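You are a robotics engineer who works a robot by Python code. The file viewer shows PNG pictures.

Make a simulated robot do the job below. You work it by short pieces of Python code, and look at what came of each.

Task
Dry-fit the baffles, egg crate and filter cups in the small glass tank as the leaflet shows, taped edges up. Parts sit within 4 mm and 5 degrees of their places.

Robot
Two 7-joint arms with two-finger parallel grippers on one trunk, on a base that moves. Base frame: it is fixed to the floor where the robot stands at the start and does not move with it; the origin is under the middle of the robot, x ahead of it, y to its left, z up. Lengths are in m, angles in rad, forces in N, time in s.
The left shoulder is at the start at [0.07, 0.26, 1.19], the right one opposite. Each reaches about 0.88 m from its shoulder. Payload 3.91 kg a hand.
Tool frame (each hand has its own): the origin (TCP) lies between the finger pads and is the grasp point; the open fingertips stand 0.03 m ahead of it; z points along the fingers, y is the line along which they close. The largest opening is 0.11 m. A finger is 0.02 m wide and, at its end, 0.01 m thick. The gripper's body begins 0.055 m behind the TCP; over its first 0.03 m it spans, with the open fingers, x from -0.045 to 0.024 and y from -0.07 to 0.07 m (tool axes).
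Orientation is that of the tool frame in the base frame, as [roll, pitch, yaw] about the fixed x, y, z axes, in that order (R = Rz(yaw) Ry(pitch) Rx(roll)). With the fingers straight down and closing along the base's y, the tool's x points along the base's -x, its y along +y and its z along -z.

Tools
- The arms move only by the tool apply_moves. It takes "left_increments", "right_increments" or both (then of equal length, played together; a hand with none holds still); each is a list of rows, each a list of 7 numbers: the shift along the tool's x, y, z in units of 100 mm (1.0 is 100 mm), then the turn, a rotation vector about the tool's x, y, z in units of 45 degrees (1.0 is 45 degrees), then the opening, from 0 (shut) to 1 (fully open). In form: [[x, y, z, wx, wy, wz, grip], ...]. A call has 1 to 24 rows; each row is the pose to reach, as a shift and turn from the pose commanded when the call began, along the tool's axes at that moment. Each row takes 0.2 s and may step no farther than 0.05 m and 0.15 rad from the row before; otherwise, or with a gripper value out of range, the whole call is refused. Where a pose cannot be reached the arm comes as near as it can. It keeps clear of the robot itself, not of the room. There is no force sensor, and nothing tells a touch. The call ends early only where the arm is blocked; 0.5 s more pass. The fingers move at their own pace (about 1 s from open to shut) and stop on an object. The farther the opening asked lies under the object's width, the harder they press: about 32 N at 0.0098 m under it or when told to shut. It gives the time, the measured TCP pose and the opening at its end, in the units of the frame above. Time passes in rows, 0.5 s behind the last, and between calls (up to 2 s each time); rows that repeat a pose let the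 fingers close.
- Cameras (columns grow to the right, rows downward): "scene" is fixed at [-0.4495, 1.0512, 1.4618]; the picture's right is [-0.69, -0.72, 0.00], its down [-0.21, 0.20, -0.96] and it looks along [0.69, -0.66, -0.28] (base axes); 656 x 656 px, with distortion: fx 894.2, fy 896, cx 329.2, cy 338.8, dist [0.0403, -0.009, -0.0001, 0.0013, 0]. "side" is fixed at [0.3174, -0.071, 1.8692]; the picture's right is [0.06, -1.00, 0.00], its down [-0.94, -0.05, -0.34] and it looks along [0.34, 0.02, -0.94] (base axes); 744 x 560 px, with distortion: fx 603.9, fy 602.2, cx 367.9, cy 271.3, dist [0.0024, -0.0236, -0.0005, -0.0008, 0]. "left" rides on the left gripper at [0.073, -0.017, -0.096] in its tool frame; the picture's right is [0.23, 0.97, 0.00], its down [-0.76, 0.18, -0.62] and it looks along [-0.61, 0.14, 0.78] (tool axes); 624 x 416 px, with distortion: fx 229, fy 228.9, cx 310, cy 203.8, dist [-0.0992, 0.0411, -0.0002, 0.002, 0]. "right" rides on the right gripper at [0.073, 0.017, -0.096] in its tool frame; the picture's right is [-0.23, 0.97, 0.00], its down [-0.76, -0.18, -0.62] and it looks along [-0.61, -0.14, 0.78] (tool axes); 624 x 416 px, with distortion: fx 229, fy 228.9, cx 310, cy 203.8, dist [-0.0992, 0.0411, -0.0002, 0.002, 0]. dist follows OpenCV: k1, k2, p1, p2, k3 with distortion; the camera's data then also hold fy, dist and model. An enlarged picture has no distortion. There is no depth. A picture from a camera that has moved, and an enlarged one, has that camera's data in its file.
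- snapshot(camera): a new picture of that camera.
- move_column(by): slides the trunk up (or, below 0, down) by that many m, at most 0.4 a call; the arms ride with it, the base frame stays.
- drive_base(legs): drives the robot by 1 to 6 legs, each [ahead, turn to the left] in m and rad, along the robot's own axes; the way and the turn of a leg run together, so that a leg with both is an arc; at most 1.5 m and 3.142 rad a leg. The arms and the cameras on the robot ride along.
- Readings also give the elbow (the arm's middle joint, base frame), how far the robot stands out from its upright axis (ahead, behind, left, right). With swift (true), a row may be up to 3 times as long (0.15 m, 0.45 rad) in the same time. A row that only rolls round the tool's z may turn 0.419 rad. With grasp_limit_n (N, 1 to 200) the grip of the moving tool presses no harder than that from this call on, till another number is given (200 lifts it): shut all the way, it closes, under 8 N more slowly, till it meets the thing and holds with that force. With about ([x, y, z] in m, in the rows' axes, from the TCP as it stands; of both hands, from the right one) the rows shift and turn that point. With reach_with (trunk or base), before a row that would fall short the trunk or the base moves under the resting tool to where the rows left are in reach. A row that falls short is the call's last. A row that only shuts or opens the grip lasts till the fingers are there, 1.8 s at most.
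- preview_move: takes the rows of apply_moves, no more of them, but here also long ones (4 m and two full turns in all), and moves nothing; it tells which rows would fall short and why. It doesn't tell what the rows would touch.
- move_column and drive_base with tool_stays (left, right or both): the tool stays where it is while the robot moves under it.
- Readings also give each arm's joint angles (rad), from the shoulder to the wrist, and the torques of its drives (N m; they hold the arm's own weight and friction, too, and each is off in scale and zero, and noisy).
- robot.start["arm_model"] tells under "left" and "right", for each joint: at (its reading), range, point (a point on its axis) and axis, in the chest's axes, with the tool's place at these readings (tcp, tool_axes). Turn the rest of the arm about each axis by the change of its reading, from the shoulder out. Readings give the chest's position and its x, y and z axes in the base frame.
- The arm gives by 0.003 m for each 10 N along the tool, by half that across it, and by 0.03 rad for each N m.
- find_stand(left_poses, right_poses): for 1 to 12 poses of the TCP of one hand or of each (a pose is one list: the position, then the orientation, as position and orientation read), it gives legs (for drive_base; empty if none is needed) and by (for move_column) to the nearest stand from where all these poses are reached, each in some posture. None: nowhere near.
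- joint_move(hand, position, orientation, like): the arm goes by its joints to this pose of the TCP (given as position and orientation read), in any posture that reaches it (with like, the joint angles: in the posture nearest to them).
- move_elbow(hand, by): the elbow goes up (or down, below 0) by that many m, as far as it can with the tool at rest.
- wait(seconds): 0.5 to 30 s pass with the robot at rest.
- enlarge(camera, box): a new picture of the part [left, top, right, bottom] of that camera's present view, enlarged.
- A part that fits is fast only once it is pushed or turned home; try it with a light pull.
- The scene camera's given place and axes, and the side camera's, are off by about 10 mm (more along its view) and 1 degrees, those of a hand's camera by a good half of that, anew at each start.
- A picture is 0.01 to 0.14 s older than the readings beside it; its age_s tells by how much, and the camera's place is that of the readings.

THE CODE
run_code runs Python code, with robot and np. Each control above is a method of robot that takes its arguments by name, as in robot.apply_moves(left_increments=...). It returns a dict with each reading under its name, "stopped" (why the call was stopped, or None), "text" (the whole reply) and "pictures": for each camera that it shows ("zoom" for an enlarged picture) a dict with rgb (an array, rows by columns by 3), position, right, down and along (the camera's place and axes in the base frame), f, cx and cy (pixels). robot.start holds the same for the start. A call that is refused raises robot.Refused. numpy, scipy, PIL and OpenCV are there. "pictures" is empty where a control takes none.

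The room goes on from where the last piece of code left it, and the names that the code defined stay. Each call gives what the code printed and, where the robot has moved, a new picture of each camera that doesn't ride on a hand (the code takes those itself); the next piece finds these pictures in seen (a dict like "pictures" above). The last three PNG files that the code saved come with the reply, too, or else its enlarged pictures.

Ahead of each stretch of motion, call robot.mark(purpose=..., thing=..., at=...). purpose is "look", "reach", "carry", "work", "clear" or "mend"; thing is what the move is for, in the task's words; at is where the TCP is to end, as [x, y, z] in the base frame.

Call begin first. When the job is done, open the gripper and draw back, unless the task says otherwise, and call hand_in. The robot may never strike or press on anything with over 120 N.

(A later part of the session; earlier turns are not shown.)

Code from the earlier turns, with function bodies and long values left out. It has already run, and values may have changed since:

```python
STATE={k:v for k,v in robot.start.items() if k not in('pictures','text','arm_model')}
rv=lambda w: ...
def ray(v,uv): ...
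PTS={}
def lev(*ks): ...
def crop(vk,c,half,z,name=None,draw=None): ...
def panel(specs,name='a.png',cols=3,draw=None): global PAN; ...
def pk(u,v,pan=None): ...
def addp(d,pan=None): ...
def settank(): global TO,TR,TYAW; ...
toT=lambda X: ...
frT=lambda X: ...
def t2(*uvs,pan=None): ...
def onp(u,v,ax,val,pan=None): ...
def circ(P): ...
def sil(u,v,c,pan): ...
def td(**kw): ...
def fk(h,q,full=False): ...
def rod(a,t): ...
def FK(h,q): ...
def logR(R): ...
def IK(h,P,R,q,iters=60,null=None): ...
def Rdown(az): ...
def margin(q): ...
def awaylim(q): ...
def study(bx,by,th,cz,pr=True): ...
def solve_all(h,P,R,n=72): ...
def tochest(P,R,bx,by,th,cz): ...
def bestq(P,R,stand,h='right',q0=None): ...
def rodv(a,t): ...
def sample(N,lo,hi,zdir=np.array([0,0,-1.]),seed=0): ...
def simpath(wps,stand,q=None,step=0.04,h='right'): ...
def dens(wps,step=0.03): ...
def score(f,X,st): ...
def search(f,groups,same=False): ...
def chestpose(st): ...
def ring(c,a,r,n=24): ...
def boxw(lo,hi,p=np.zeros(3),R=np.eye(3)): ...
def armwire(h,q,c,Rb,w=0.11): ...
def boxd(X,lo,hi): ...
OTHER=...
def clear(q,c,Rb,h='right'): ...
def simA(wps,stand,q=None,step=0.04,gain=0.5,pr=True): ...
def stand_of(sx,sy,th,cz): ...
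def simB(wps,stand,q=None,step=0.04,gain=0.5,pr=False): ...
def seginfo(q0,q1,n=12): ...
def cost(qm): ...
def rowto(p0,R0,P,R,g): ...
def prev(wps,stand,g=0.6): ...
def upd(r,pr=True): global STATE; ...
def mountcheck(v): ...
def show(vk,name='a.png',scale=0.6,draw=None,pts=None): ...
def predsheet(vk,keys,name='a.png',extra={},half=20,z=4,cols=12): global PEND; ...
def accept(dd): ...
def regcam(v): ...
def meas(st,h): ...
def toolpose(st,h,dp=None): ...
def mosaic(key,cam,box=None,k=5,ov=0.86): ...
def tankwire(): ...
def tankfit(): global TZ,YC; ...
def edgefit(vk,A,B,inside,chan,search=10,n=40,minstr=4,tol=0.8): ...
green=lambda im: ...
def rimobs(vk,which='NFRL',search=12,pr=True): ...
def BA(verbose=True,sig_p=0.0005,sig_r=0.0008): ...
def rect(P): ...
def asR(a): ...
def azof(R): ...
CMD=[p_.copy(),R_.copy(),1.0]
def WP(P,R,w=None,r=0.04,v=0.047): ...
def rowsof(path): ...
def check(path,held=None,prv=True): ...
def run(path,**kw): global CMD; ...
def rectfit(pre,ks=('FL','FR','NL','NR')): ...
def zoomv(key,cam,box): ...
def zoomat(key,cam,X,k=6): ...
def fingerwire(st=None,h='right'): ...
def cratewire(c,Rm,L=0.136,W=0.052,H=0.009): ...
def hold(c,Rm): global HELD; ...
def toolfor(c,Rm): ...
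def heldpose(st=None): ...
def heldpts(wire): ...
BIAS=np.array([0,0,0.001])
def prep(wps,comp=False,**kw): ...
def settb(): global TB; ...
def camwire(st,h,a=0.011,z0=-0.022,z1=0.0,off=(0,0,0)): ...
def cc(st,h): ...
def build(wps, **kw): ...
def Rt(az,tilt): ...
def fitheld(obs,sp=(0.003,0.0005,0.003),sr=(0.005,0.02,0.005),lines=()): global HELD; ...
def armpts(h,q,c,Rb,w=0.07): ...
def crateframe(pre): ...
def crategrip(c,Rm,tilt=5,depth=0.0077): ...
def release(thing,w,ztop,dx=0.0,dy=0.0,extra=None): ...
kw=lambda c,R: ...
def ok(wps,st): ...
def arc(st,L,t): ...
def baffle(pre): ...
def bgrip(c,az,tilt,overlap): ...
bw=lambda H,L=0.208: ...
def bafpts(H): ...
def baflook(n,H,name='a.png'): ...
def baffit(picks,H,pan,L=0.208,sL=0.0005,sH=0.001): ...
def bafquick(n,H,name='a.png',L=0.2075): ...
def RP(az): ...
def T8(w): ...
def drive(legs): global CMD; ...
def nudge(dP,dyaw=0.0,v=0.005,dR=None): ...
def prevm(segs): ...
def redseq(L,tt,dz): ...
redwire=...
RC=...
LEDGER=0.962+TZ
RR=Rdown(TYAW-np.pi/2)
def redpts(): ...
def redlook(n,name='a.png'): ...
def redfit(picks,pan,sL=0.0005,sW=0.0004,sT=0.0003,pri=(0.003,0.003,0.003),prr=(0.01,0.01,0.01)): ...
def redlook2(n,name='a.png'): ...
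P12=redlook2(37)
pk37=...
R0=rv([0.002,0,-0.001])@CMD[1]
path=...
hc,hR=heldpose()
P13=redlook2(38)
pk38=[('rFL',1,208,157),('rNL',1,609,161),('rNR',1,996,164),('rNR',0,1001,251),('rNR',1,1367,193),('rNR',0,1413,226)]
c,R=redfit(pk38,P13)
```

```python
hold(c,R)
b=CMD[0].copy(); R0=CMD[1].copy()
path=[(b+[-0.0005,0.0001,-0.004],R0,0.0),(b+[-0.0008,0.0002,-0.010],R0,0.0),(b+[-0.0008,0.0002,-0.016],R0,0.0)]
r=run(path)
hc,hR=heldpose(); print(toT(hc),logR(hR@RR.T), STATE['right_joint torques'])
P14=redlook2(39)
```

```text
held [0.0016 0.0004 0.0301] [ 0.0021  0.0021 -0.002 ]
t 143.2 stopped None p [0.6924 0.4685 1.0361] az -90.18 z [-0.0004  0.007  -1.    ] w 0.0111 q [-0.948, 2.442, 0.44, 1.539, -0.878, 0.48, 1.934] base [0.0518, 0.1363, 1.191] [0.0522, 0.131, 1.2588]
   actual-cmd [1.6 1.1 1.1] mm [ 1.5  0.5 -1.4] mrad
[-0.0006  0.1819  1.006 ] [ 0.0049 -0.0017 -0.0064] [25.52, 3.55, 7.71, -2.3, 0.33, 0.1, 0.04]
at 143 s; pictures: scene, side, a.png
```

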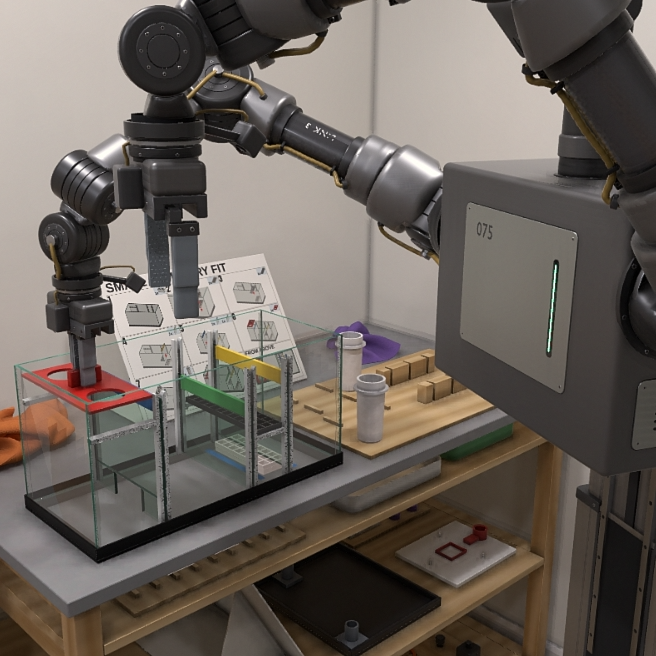

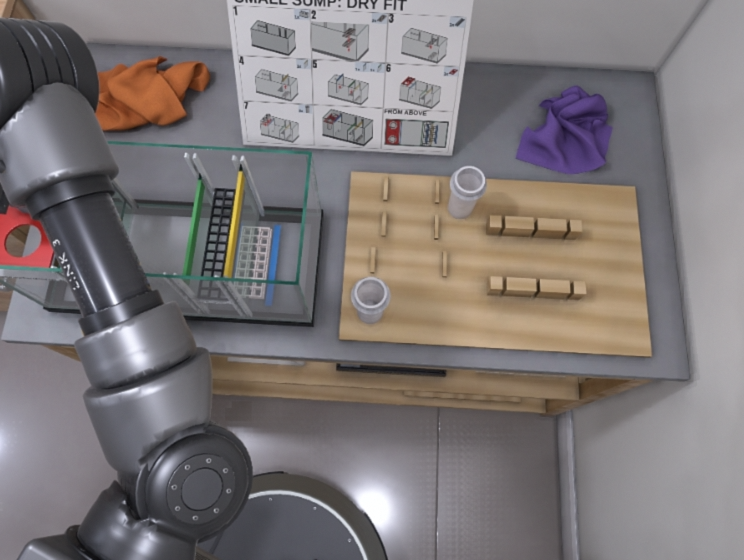

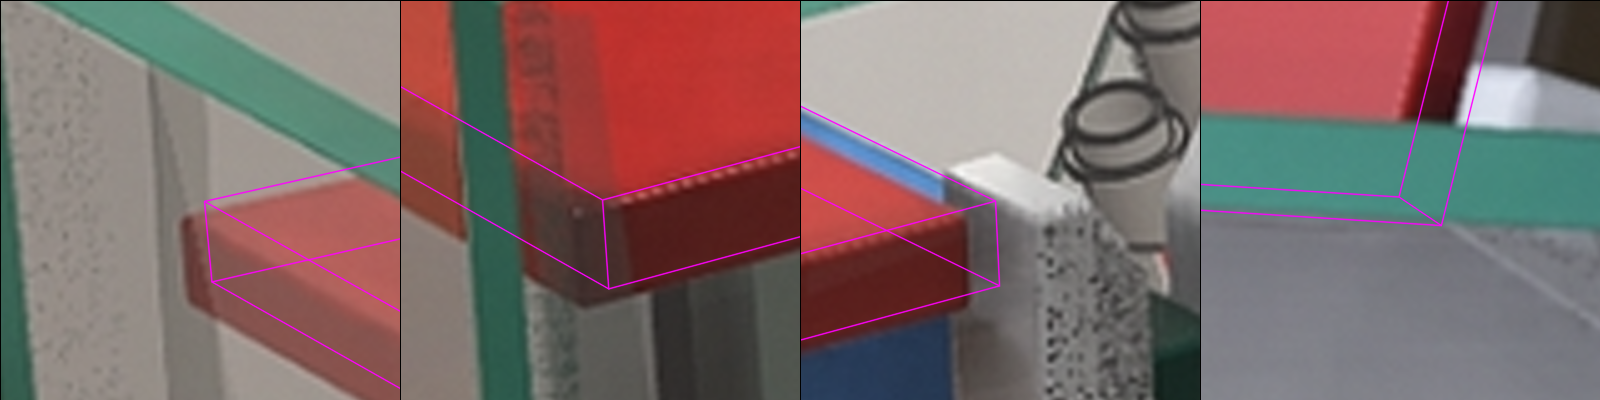

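```python
pk39=[('rFL',1,179,219),('rFL',0,187,301),('rNL',1,577,214),('rNL',0,583,308),('rNR',1,967,215),('rNR',0,970,304)]
c,R=redfit(pk39,P14,pri=(0.001,0.001,0.003)); hold(c,R)
dz=(LEDGER+0.004)-c[2]; print(dz)
b=CMD[0].copy(); R0=CMD[1].copy()
path=[(b+[0,0,z],R0,0.0) for z in (-0.006,-0.016,-0.026,dz+0.004,dz-0.0008)]
r=run(path)
hc,hR=heldpose(); print(toT(hc),logR(hR@RR.T), STATE['right_joint torques'])
P15=redlook2(40)
```

```text
res [ 0.  -0.  -0.   0.  -0.2  0.3 -0.1 -0.3  0.1  0.2  0.3 -0.2]
x [ 0.8  1.  -0.8 -0.   0.7  0.6 -0.4 -0.1  0.4] sd [0.9 0.5 0.4 1.8 1.3 1.4 0.2 0.5 0.1]
centre T [0.0002 0.183  1.0052] rot vs target [ 0.0049 -0.001  -0.0057]
rFR [0.1032 0.1326 1.0006]
rNR [-0.1033  0.1338  1.0004]
rNL [-0.1027  0.2334  1.0009]
rFL [0.1038 0.2322 1.0011]
held [ 0.0005 -0.0004  0.0309] [ 0.0014  0.0021 -0.0026]
-0.03714054865316174
t 144.7 stopped None p [0.6935 0.4685 1.0013] az -90.07 z [-0.0006  0.001  -1.    ] w 0.0111 q [-1.03, 2.44, 0.447, 1.518, -0.831, 0.44, 1.943] base [0.0518, 0.1363, 1.191] [0.0524, 0.1314, 1.258]
   actual-cmd [2.7 1.1 4.3] mm [-4.5  0.7  0.6] mrad
[0.0013 0.1828 0.9704] [-0.0011 -0.0008 -0.0037] [23.7, 1.92, 7.61, -1.74, 0.93, -0.02, -0.1]
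at 145 s; pictures: scene, side, a.png
```

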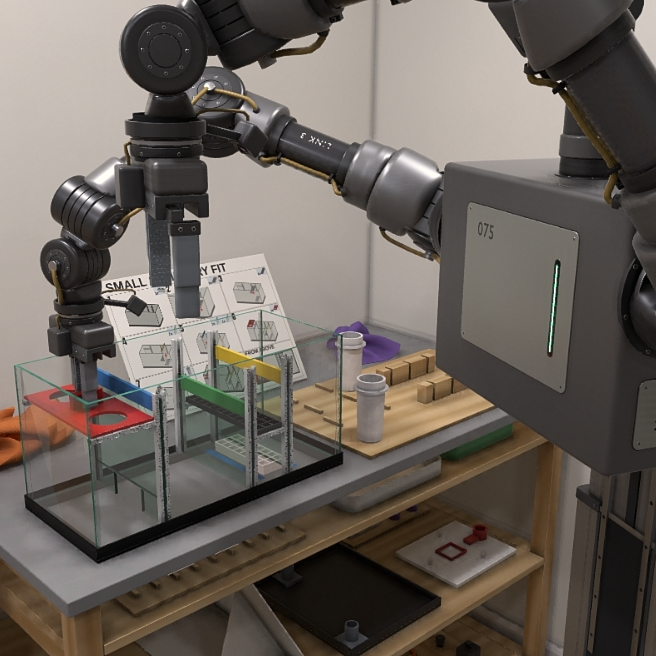

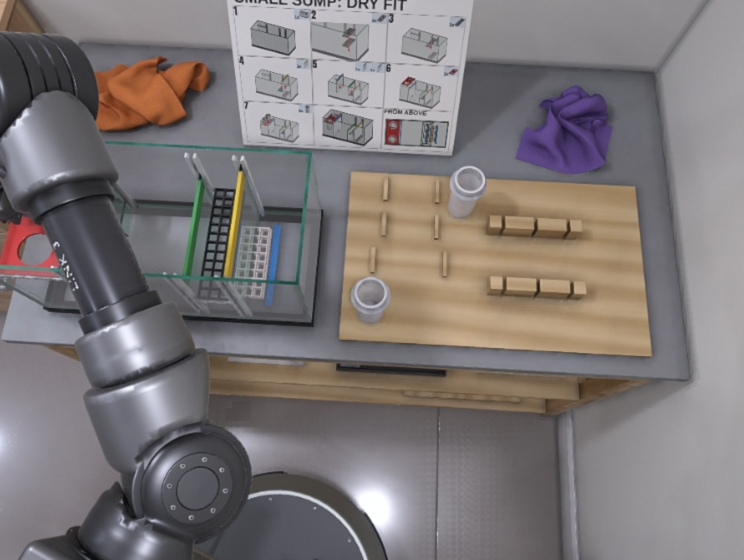

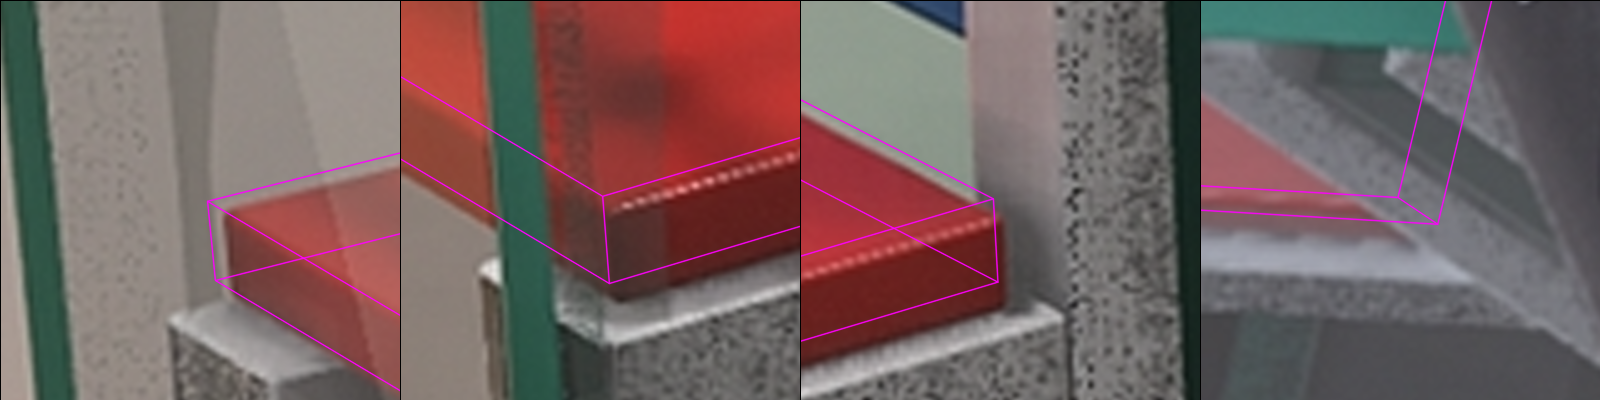

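```python
pk40=[('rFL',1,224,211),('rFL',0,231,297),('rNL',1,609,213),('rNL',0,615,303),('rNR',1,1001,218),('rNR',0,1005,307)]
c,R=redfit(pk40,P15,pri=(0.001,0.001,0.003)); hold(c,R); REDPOSE=(c.copy(),R.copy())
print(PTS['cupN'],PTS['cupF'],OTHER)
def cupwire(c,ax=np.array([0,0,1.])):
    ax=np.array(ax,float)
    return [ring(c,ax,0.0266,64),ring(c-ax*0.0148,ax,0.0325,64),ring(c-ax*0.019,ax,0.0325,64),ring(c-ax*0.121,ax,0.0237,64)]
for n in 'NF':
    X=PTS['cup'+n]
    zoomat(f'Cc{n}','scene',X-[0,0,0.045],6); zoomat(f'Sc{n}','side',X-[0,0,0.03],6)
dr=cupwire(PTS['cupN'])+cupwire(PTS['cupF'])
P16=panel([('CcN',PTS['cupN']-[0,0,0.06],(160,280),1.7),('CcF',PTS['cupF']-[0,0,0.06],(160,280),1.7),('ScN',PTS['cupN']-[0,0,0.03],(160,200),2.2),('ScF',PTS['cupF']-[0,0,0.04],(160,200),2.2)],'a.png',cols=4,draw=dr)
```

```text
res [-0.2  0.4  0.  -0.4 -0.2 -0.   0.   0.   0.1  0.3  0.2 -0.3]
x [-0.1 -0.5 -1.   1.6 -0.2 -2.7 -0.3 -0.1  0.5] sd [0.9 0.5 0.4 1.8 1.4 1.4 0.2 0.5 0.1]
centre T [0.0012 0.1823 0.9694] rot vs target [ 0.0005 -0.001  -0.0064]
rFR [0.1042 0.1318 0.965 ]
rNR [-0.1024  0.1331  0.9648]
rNL [-0.1017  0.2328  0.9649]
rFL [0.1048 0.2315 0.9651]
held [ 0.0011 -0.0003  0.0319] [0.0016 0.0005 0.    ]
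[ 0.6132 -0.058   0.9095] [ 0.8318 -0.2184  0.9099] {'cupN': ((0.583, -0.09, 0.786), (0.648, -0.025, 0.907)), 'cupF': ((0.801, -0.251, 0.786), (0.867, -0.186, 0.907)), 'wall': ((-1, -1, 0), (2, -0.65, 3)), 'yellowIn': ((np.float64(0.5903077206047235), np.float64(0.15898582316953463), np.float64(0.8)), (np.float64(0.7982655283093918), np.float64(0.16801633891716433), np.float64(0.98))), 'blueIn': ((np.float64(0.5890991860110384), np.float64(0.40289103074486343), np.float64(0.8)), (np.float64(0.7970569937157067), np.float64(0.41192154649249313), np.float64(0.997))), 'greenIn': ((np.float64(0.5899319652570785), np.float64(0.23482038061106927), np.float64(0.8)), (np.float64(0.7978897729617468), np.float64(0.243850896358699), np.float64(0.942)))}
at 145 s; pictures: none, as the robot has not moved
```

```python
P16=panel([('CcN',PTS['cupN']-[0,0,0.06],(160,280),1.7),('CcF',PTS['cupF']-[0,0,0.06],(160,280),1.7),('ScN',PTS['cupN']-[0,0,0.03],(160,200),2.2),('ScF',PTS['cupF']-[0,0,0.04],(160,200),2.2)],'b.png',cols=4,draw=dr)
import os; print(os.getcwd())
```

```text
/workdir/runs/start0
at 145 s; pictures: none, as the robot has not moved
```

View /workdir/runs/start0/b.png

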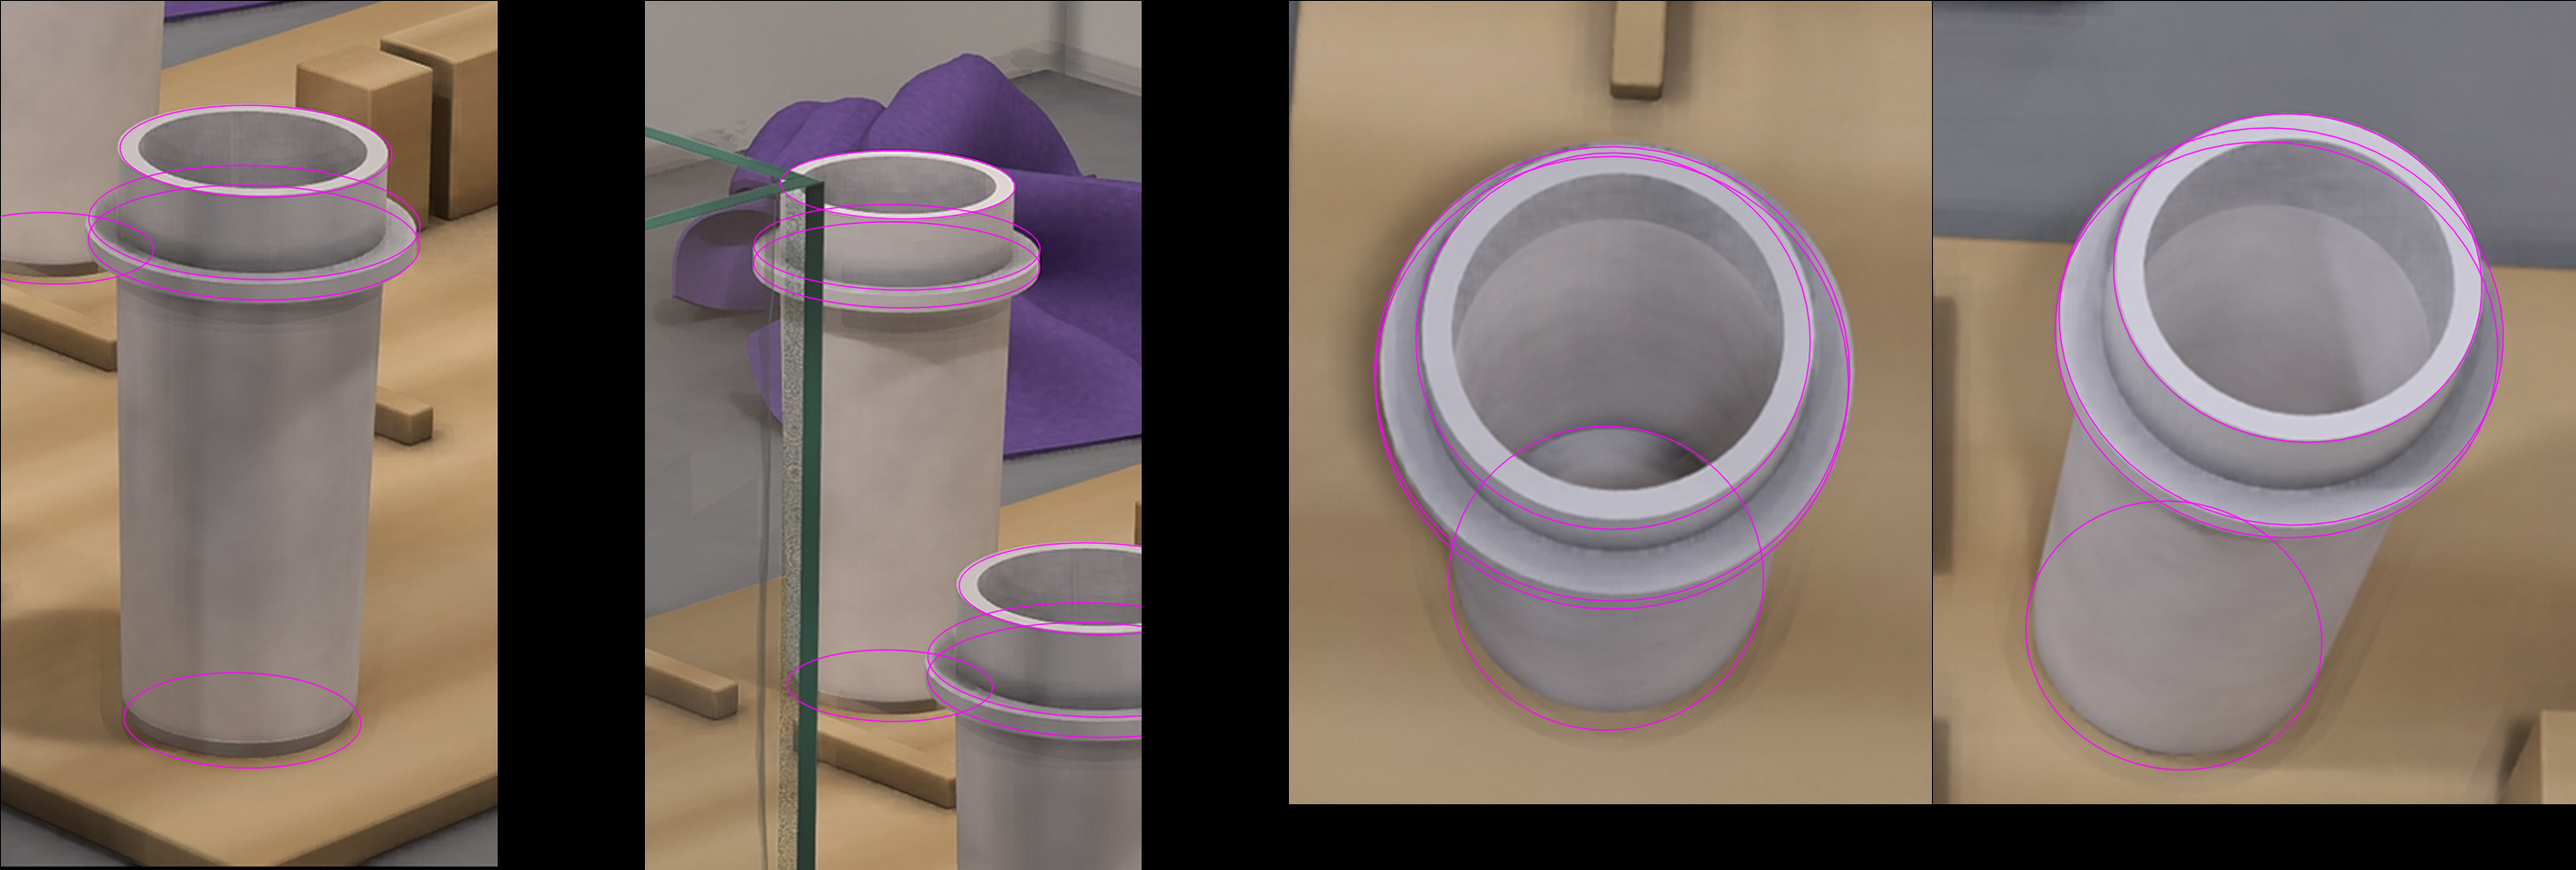

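```python
PTS['cupN']=np.array([0.6141,-0.0585,0.9095])
r=release('red cup holder plate',0.036,1.085,dx=0.004,dy=-0.008)
c,R=REDPOSE
def redlook3(n,c,R,name='a.png'):
    C={k:c+R@np.array(q) for k,q in RC.items()}
    zoomat(f'Ca{n}','scene',(C['rFL']+C['rNL'])/2,6); zoomat(f'Cb{n}','scene',C['rNR'],6); zoomat(f'S{n}','side',C['rNR'],6)
    sp=[(f'Ca{n}',C['rFL'],40,5),(f'Ca{n}',C['rNL'],40,5),(f'Cb{n}',C['rNR'],40,5),(f'S{n}',C['rNR'],40,5)]
    return panel(sp,name,cols=4,draw=boxw((-0.04985,-0.10325,0),(0.04985,0.10325,0.0043),c,R))
P17=redlook3(41,c,R)
mosaic('R41','right',None,2)
show('R41','b.png',1.0,redwire(c,R))
```

```text
t 146.9 stopped None p [0.6974 0.4596 1.087 ] az -90.07 z [-0.0006  0.001  -1.    ] w 0.0362 q [-0.831, 2.45, 0.41, 1.539, -0.951, 0.564, 1.89] base [0.0518, 0.1363, 1.191] [0.0529, 0.1313, 1.2585]
   actual-cmd [2.6 0.2 1. ] mm [-4.5  0.7  0.6] mrad
at 147 s; pictures: scene, side, a.png, b.png
```

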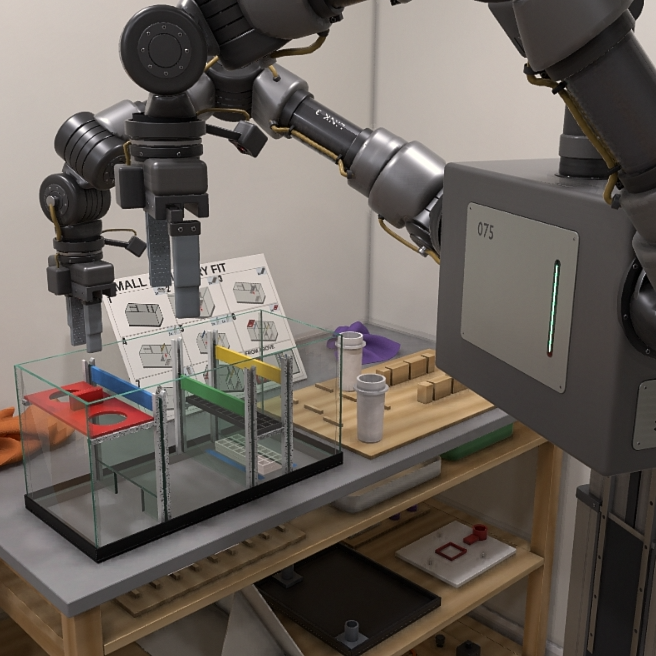

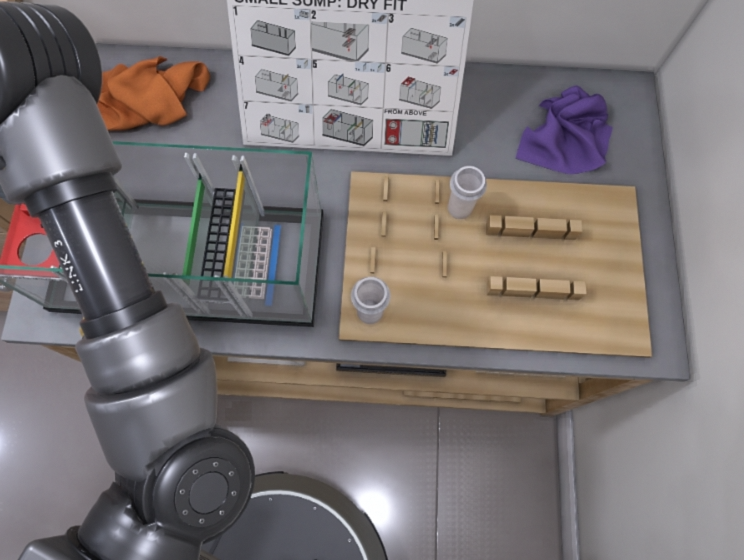

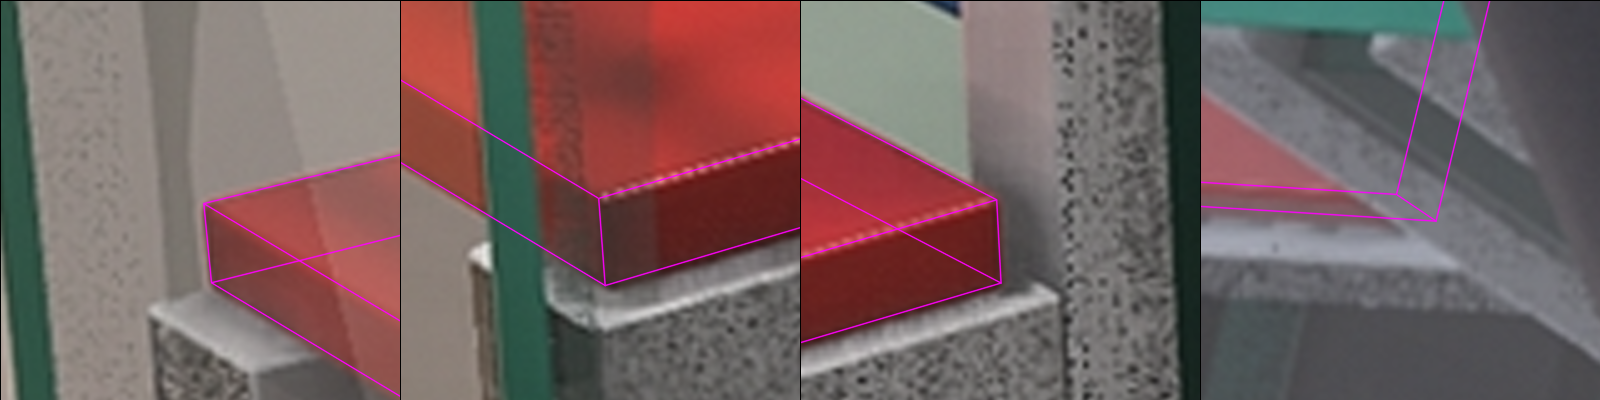

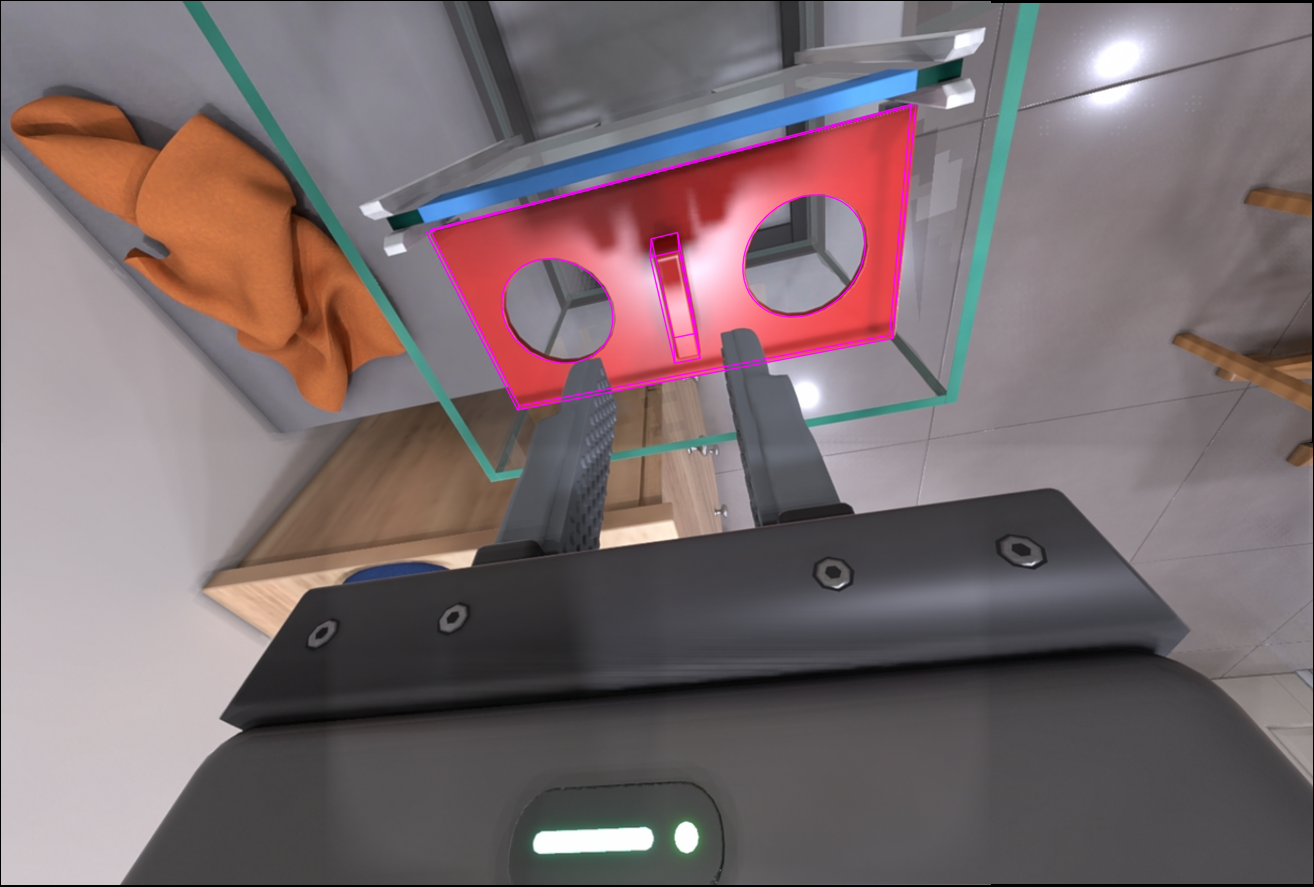

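```python
c,R=REDPOSE
H1=c+R@np.array([0,0.06,0]); H2=c+R@np.array([0,-0.06,0]); HN,HF=sorted([H1,H2],key=lambda h:h[0]); print(HN,HF)
zoomat('ChN','scene',HN,6); zoomat('ChF','scene',HF,6); zoomat('ShN','side',HN,6)
dr=[ring(h,[0,0,1.],0.0275,64) for h in (HN,HF)]
P18=panel([('ChF',HF,(150,110),2),('ChN',HN,(150,110),2),('ShN',HN,(150,150),2)],'a.png',cols=3,draw=dr)
XF=PTS['cupF'].copy(); GZ=0.018
oc=OTHER.pop('cupF')
for az in (0,-20,-45):
    path=prep([WP((XF[0]-0.02,XF[1]+0.16,1.085),az-8,w=0.076,r=0.1),WP((XF[0],XF[1],1.01),az,r=0.05),WP((XF[0],XF[1],XF[2]+GZ),az,v=0.03)],v0=0.015,vend=0.006)
    print(az,check(path))
```

```text
[0.6338 0.4675 0.9693] [0.7538 0.4674 0.9694]
rows 20 arm (0.118, 'body', 'tank', [0.807, -0.042, 1.08]) fingers/load (0.0351, 'tank', [0.798, 0.002, 1.085]) q [ 0.83  1.93 -2.11  1.08 -0.42  0.7  -0.85]
every row is in reach
0 True
rows 20 arm (0.118, 'body', 'tank', [0.807, -0.042, 1.08]) fingers/load (0.0359, 'tank', [0.778, 0.092, 1.086]) q [ 0.85  1.94 -2.11  1.08 -0.45  0.69 -0.53]
every row is in reach
-20 True
rows 20 arm (0.12, 'body', 'tank', [0.798, 0.002, 1.085]) fingers/load (0.036, 'tank', [0.747, 0.226, 1.086]) q [ 0.88  1.94 -2.1   1.07 -0.49  0.69 -0.12]
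every row is in reach
-45 True
at 147 s; pictures: scene, side, a.png
```

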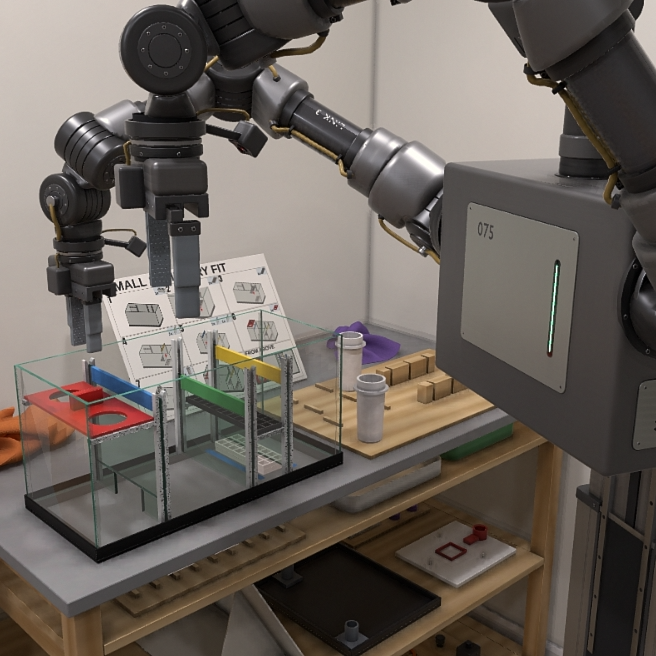

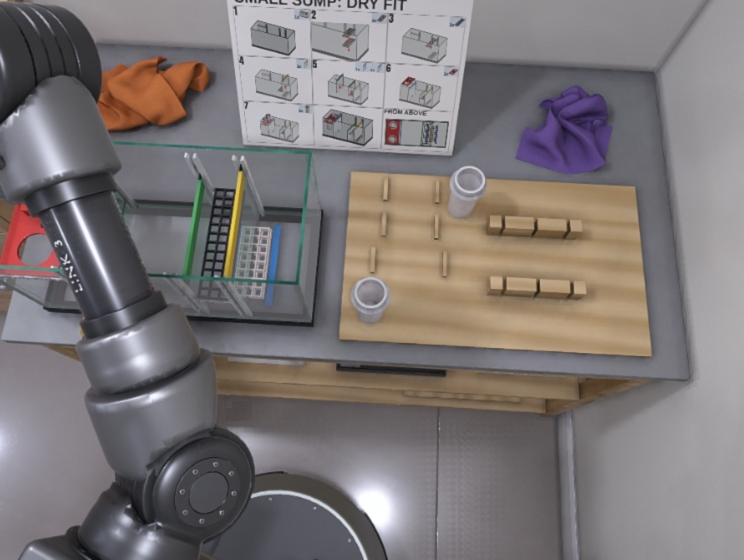

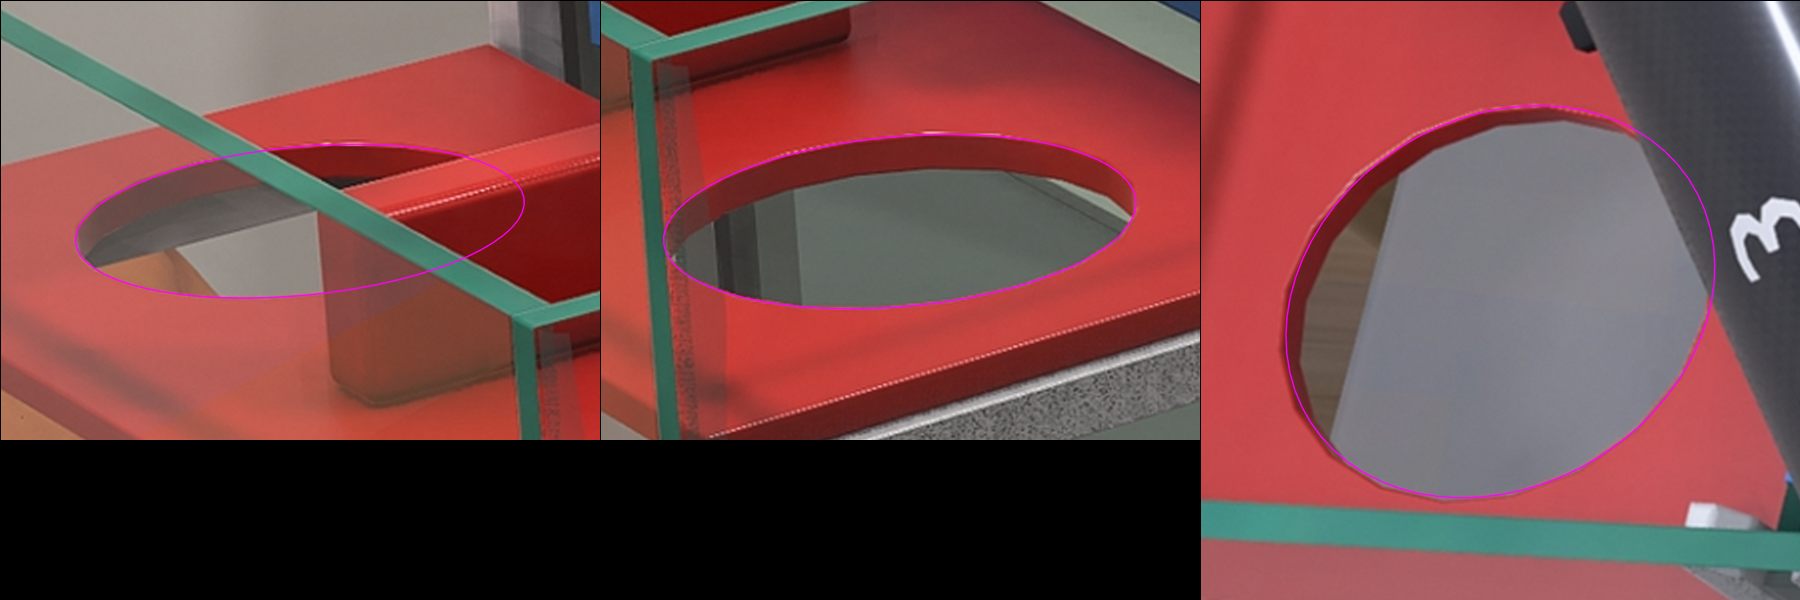

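```python
HN=HN+[-0.0002,0.0003,0]; HF=HF+[-0.0002,0.0003,0]
path=prep([WP((XF[0]-0.02,XF[1]+0.16,1.085),-8,w=0.076,r=0.1),WP((XF[0],XF[1],1.01),0,r=0.05),WP((XF[0],XF[1],XF[2]+0.0175),0,v=0.03)],v0=0.015,vend=0.006)
assert check(path)
robot.mark(purpose='reach',thing='far filter cup',at=[float(XF[0]),float(XF[1]),float(XF[2]+0.018)])
r=run(path)
mosaic('R42','right',None,3)
show('R42','b.png',0.7,cupwire(XF)+fingerwire())
zoomat('C42','scene',XF,6); zoomat('S42','side',XF,6)
P19=panel([('C42',XF,(150,150),2.5),('S42',XF,(150,150),2.5)],'a.png',cols=2,draw=cupwire(XF)+fingerwire())
```

```text
rows 20 arm (0.118, 'body', 'tank', [0.807, -0.043, 1.079]) fingers/load (0.0351, 'tank', [0.798, 0.002, 1.085]) q [ 0.83  1.93 -2.11  1.08 -0.42  0.7  -0.85]
every row is in reach
t 151.4 stopped None p [ 0.8349 -0.2167  0.9313] az -0.11 z [ 0.003  -0.0056 -1.    ] w 0.0763 q [0.812, 1.929, -2.096, 1.073, -0.415, 0.703, -0.846] base [0.0518, 0.1363, 1.191] [0.0514, 0.1322, 1.2591]
   actual-cmd [3.1 1.7 2.9] mm [-5.6 -3.  -2. ] mrad
at 151 s; pictures: scene, side, b.png, a.png
```

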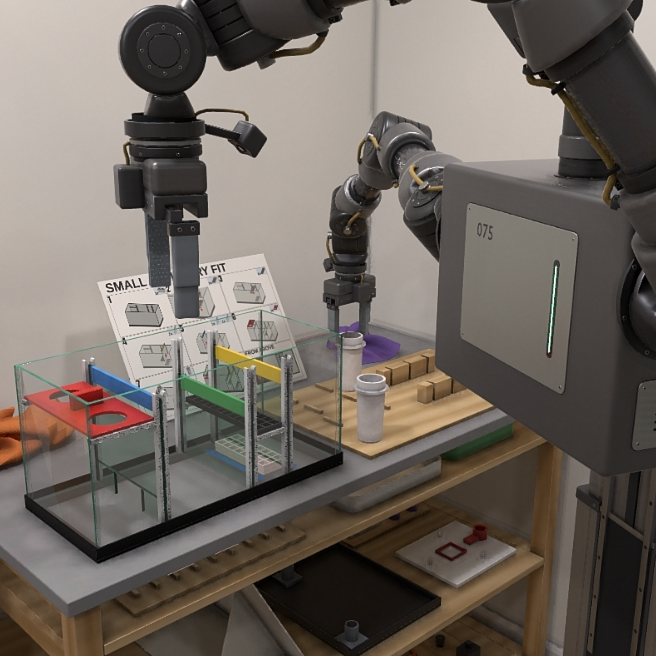

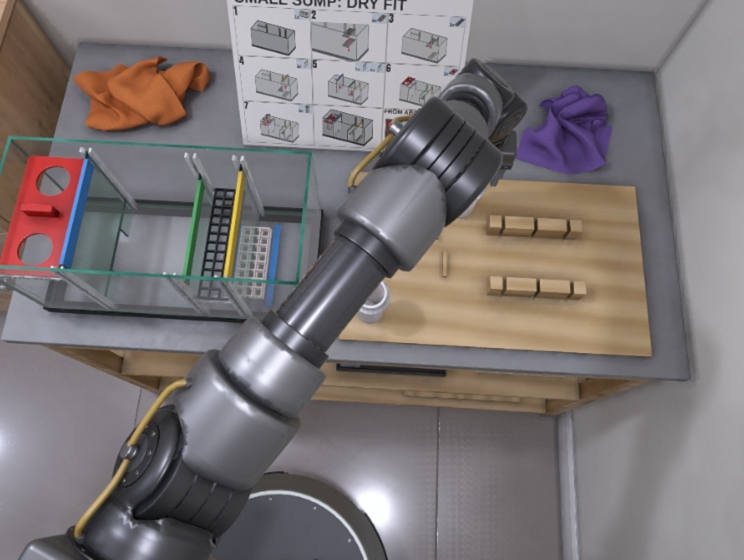

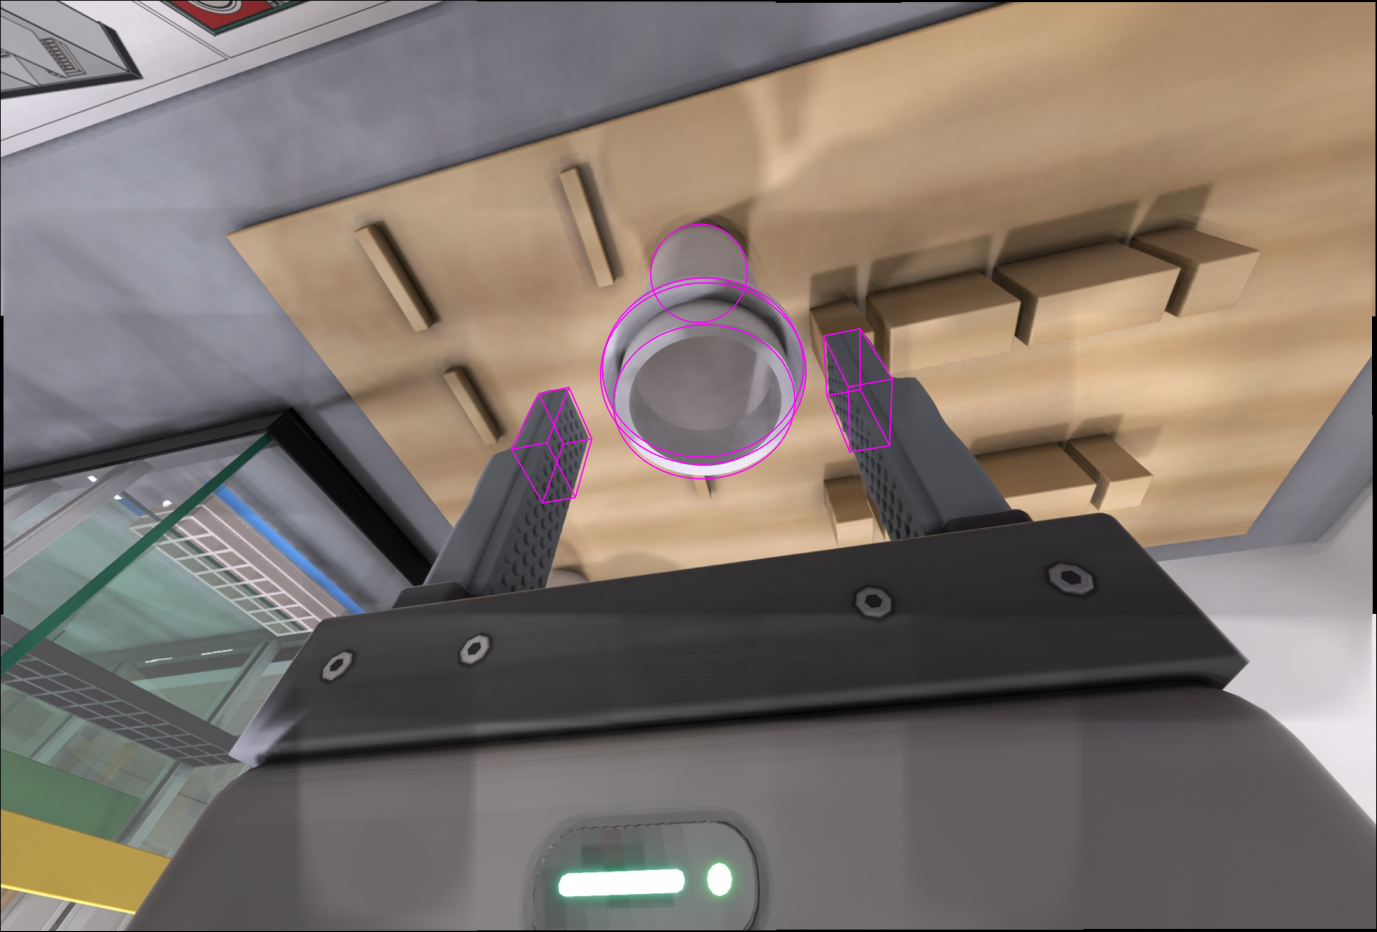

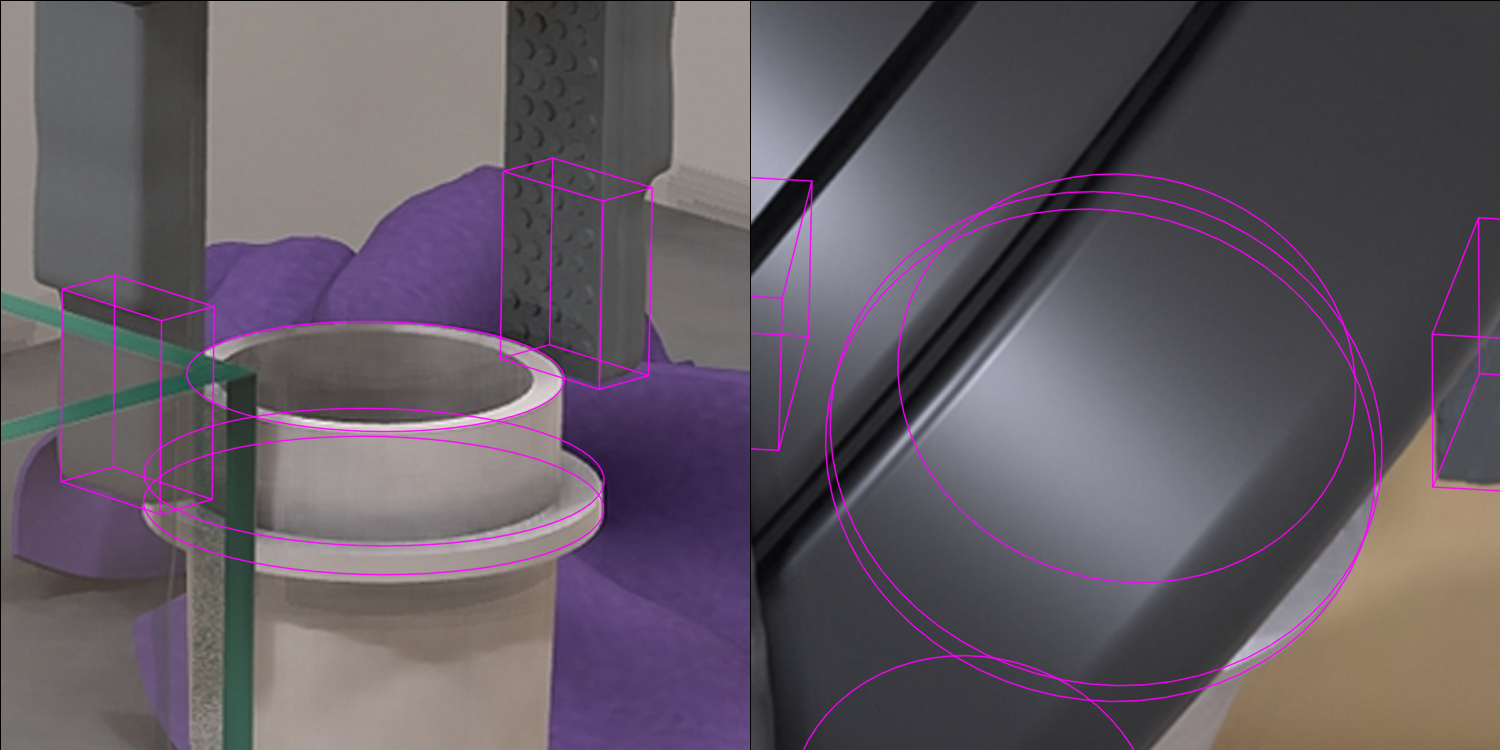

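```python
path=[(CMD[0]+[-0.0018,-0.001,-0.0028],CMD[1].copy(),CMD[2])]
r=run(path)
p,R=toolpose(STATE,'right'); print(p-XF)
mosaic('R43','right',[200,80,420,240],5)
zoomat('C43','scene',XF,6)
P19=panel([('C43',XF,(150,150),2.5),('R43',XF,(375,375),1)],'a.png',cols=2,draw=cupwire(XF)+fingerwire())
```

```text
t 152.1 stopped None p [ 0.833  -0.2191  0.9292] az -0.11 z [ 0.003  -0.0056 -1.    ] w 0.0763 q [0.827, 1.927, -2.117, 1.072, -0.407, 0.703, -0.845] base [0.0518, 0.1363, 1.191] [0.0517, 0.1321, 1.259]
   actual-cmd [3.  0.3 3.6] mm [-5.6 -3.  -2. ] mrad
[ 0.0012 -0.0007  0.0193]
at 152 s; pictures: scene, side, a.png
```

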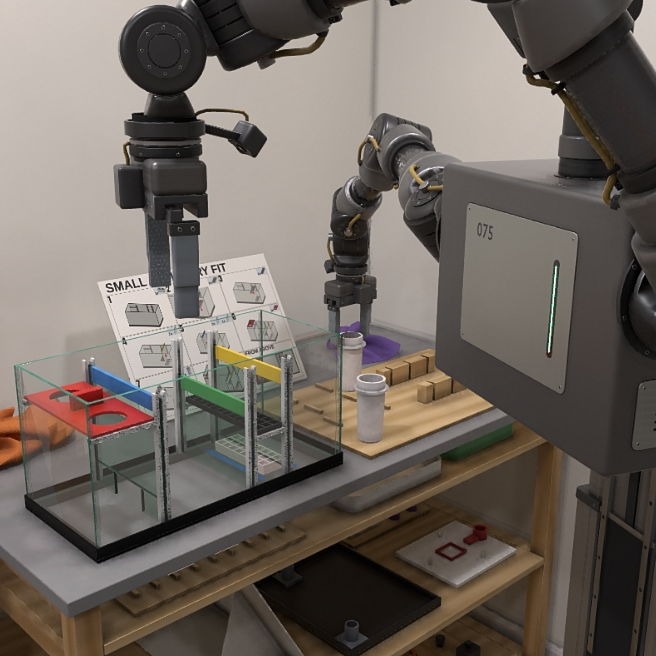

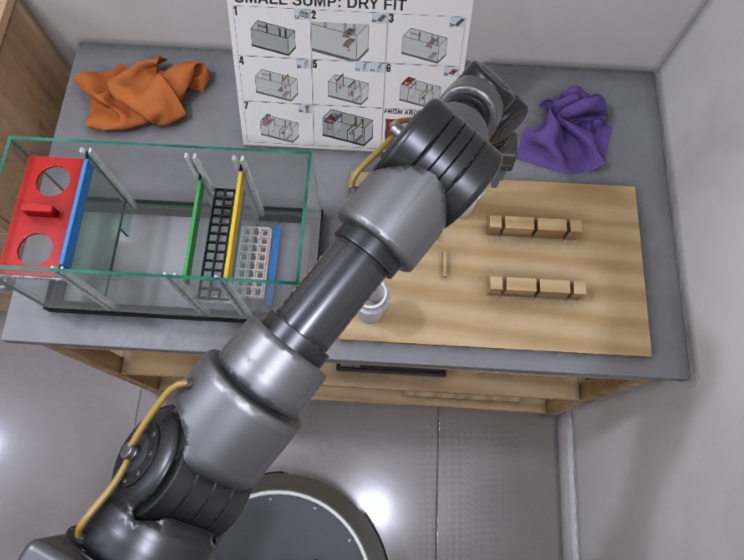

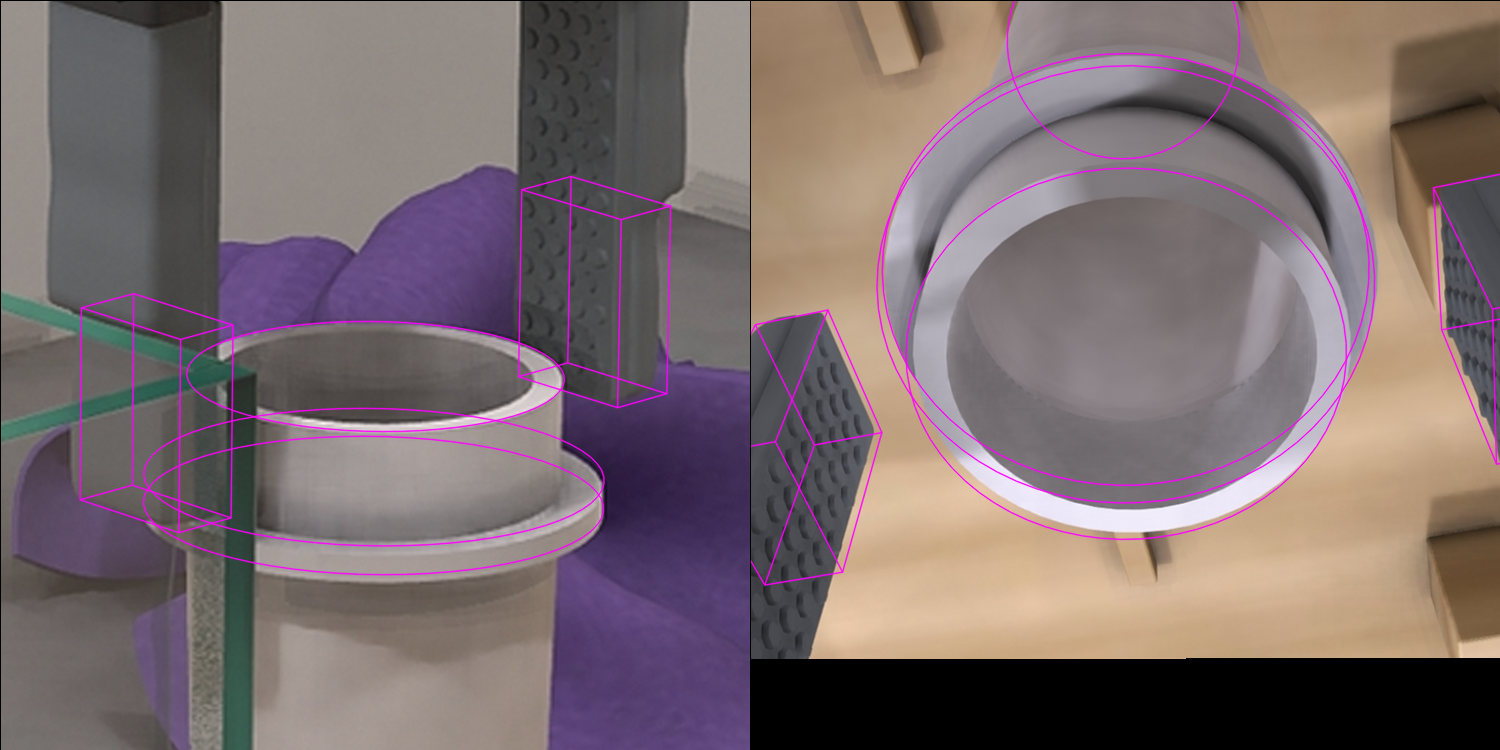

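```python
P1=CMD[0]+[0,0,-0.0012]
r=run([(P1,CMD[1].copy(),CMD[2]),(P1,CMD[1].copy(),0.0)])
w=STATE['right_width']; print(w)
p,R=toolpose(STATE,'right'); print(p-XF)
if 0.048<w<0.056:
    cc=XF+[0.0005,0,0]; cc=cc-R[:,1]*((cc-p)@R[:,1])
    hold(cc,Rdown(0))
    robot.mark(purpose='carry',thing='far filter cup',at=[float(HF[0]),float(HF[1]),float(HF[2]+0.019+0.018)])
    b=CMD[0]-BIAS
    path=prep([WP(b+[0,0,0.05],0,v=0.025)],v0=0.006,vend=0.02); r=run(path)
    hc,hR=heldpose()
    mosaic('R44','right',[200,60,420,240],5); zoomat('C44','scene',hc-[0,0,0.05],6)
    P19=panel([('C44',hc-[0,0,0.06],(150,250),1.6),('R44',hc-[0,0,0.02],(400,400),1)],'a.png',cols=2,draw=cupwire(hc,-hR[:,2])+fingerwire())
```

```text
t 153.4 stopped None p [ 0.8339 -0.2183  0.9286] az -0.06 z [ 0.001  -0.0066 -1.    ] w 0.0506 q [0.826, 1.925, -2.115, 1.072, -0.407, 0.702, -0.843] base [0.0518, 0.1363, 1.191] [0.0515, 0.1322, 1.2591]
   actual-cmd [3.9 1.1 4.2] mm [-6.6 -1.  -1. ] mrad
0.0506
[0.0021 0.0001 0.0187]
held [-0.0017 -0.      0.0187] [ 0.0066 -0.001  -0.001 ]
t 154.7 stopped None p [ 0.8345 -0.2173  0.9767] az -0.06 z [ 0.001  -0.0046 -1.    ] w 0.0506 q [0.674, 2.005, -1.941, 1.122, -0.463, 0.744, -0.869] base [0.0518, 0.1363, 1.191] [0.0518, 0.1306, 1.2595]
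   actual-cmd [4.5 2.1 2.3] mm [-4.6 -1.  -1. ] mrad
at 155 s; pictures: scene, side, a.png
```

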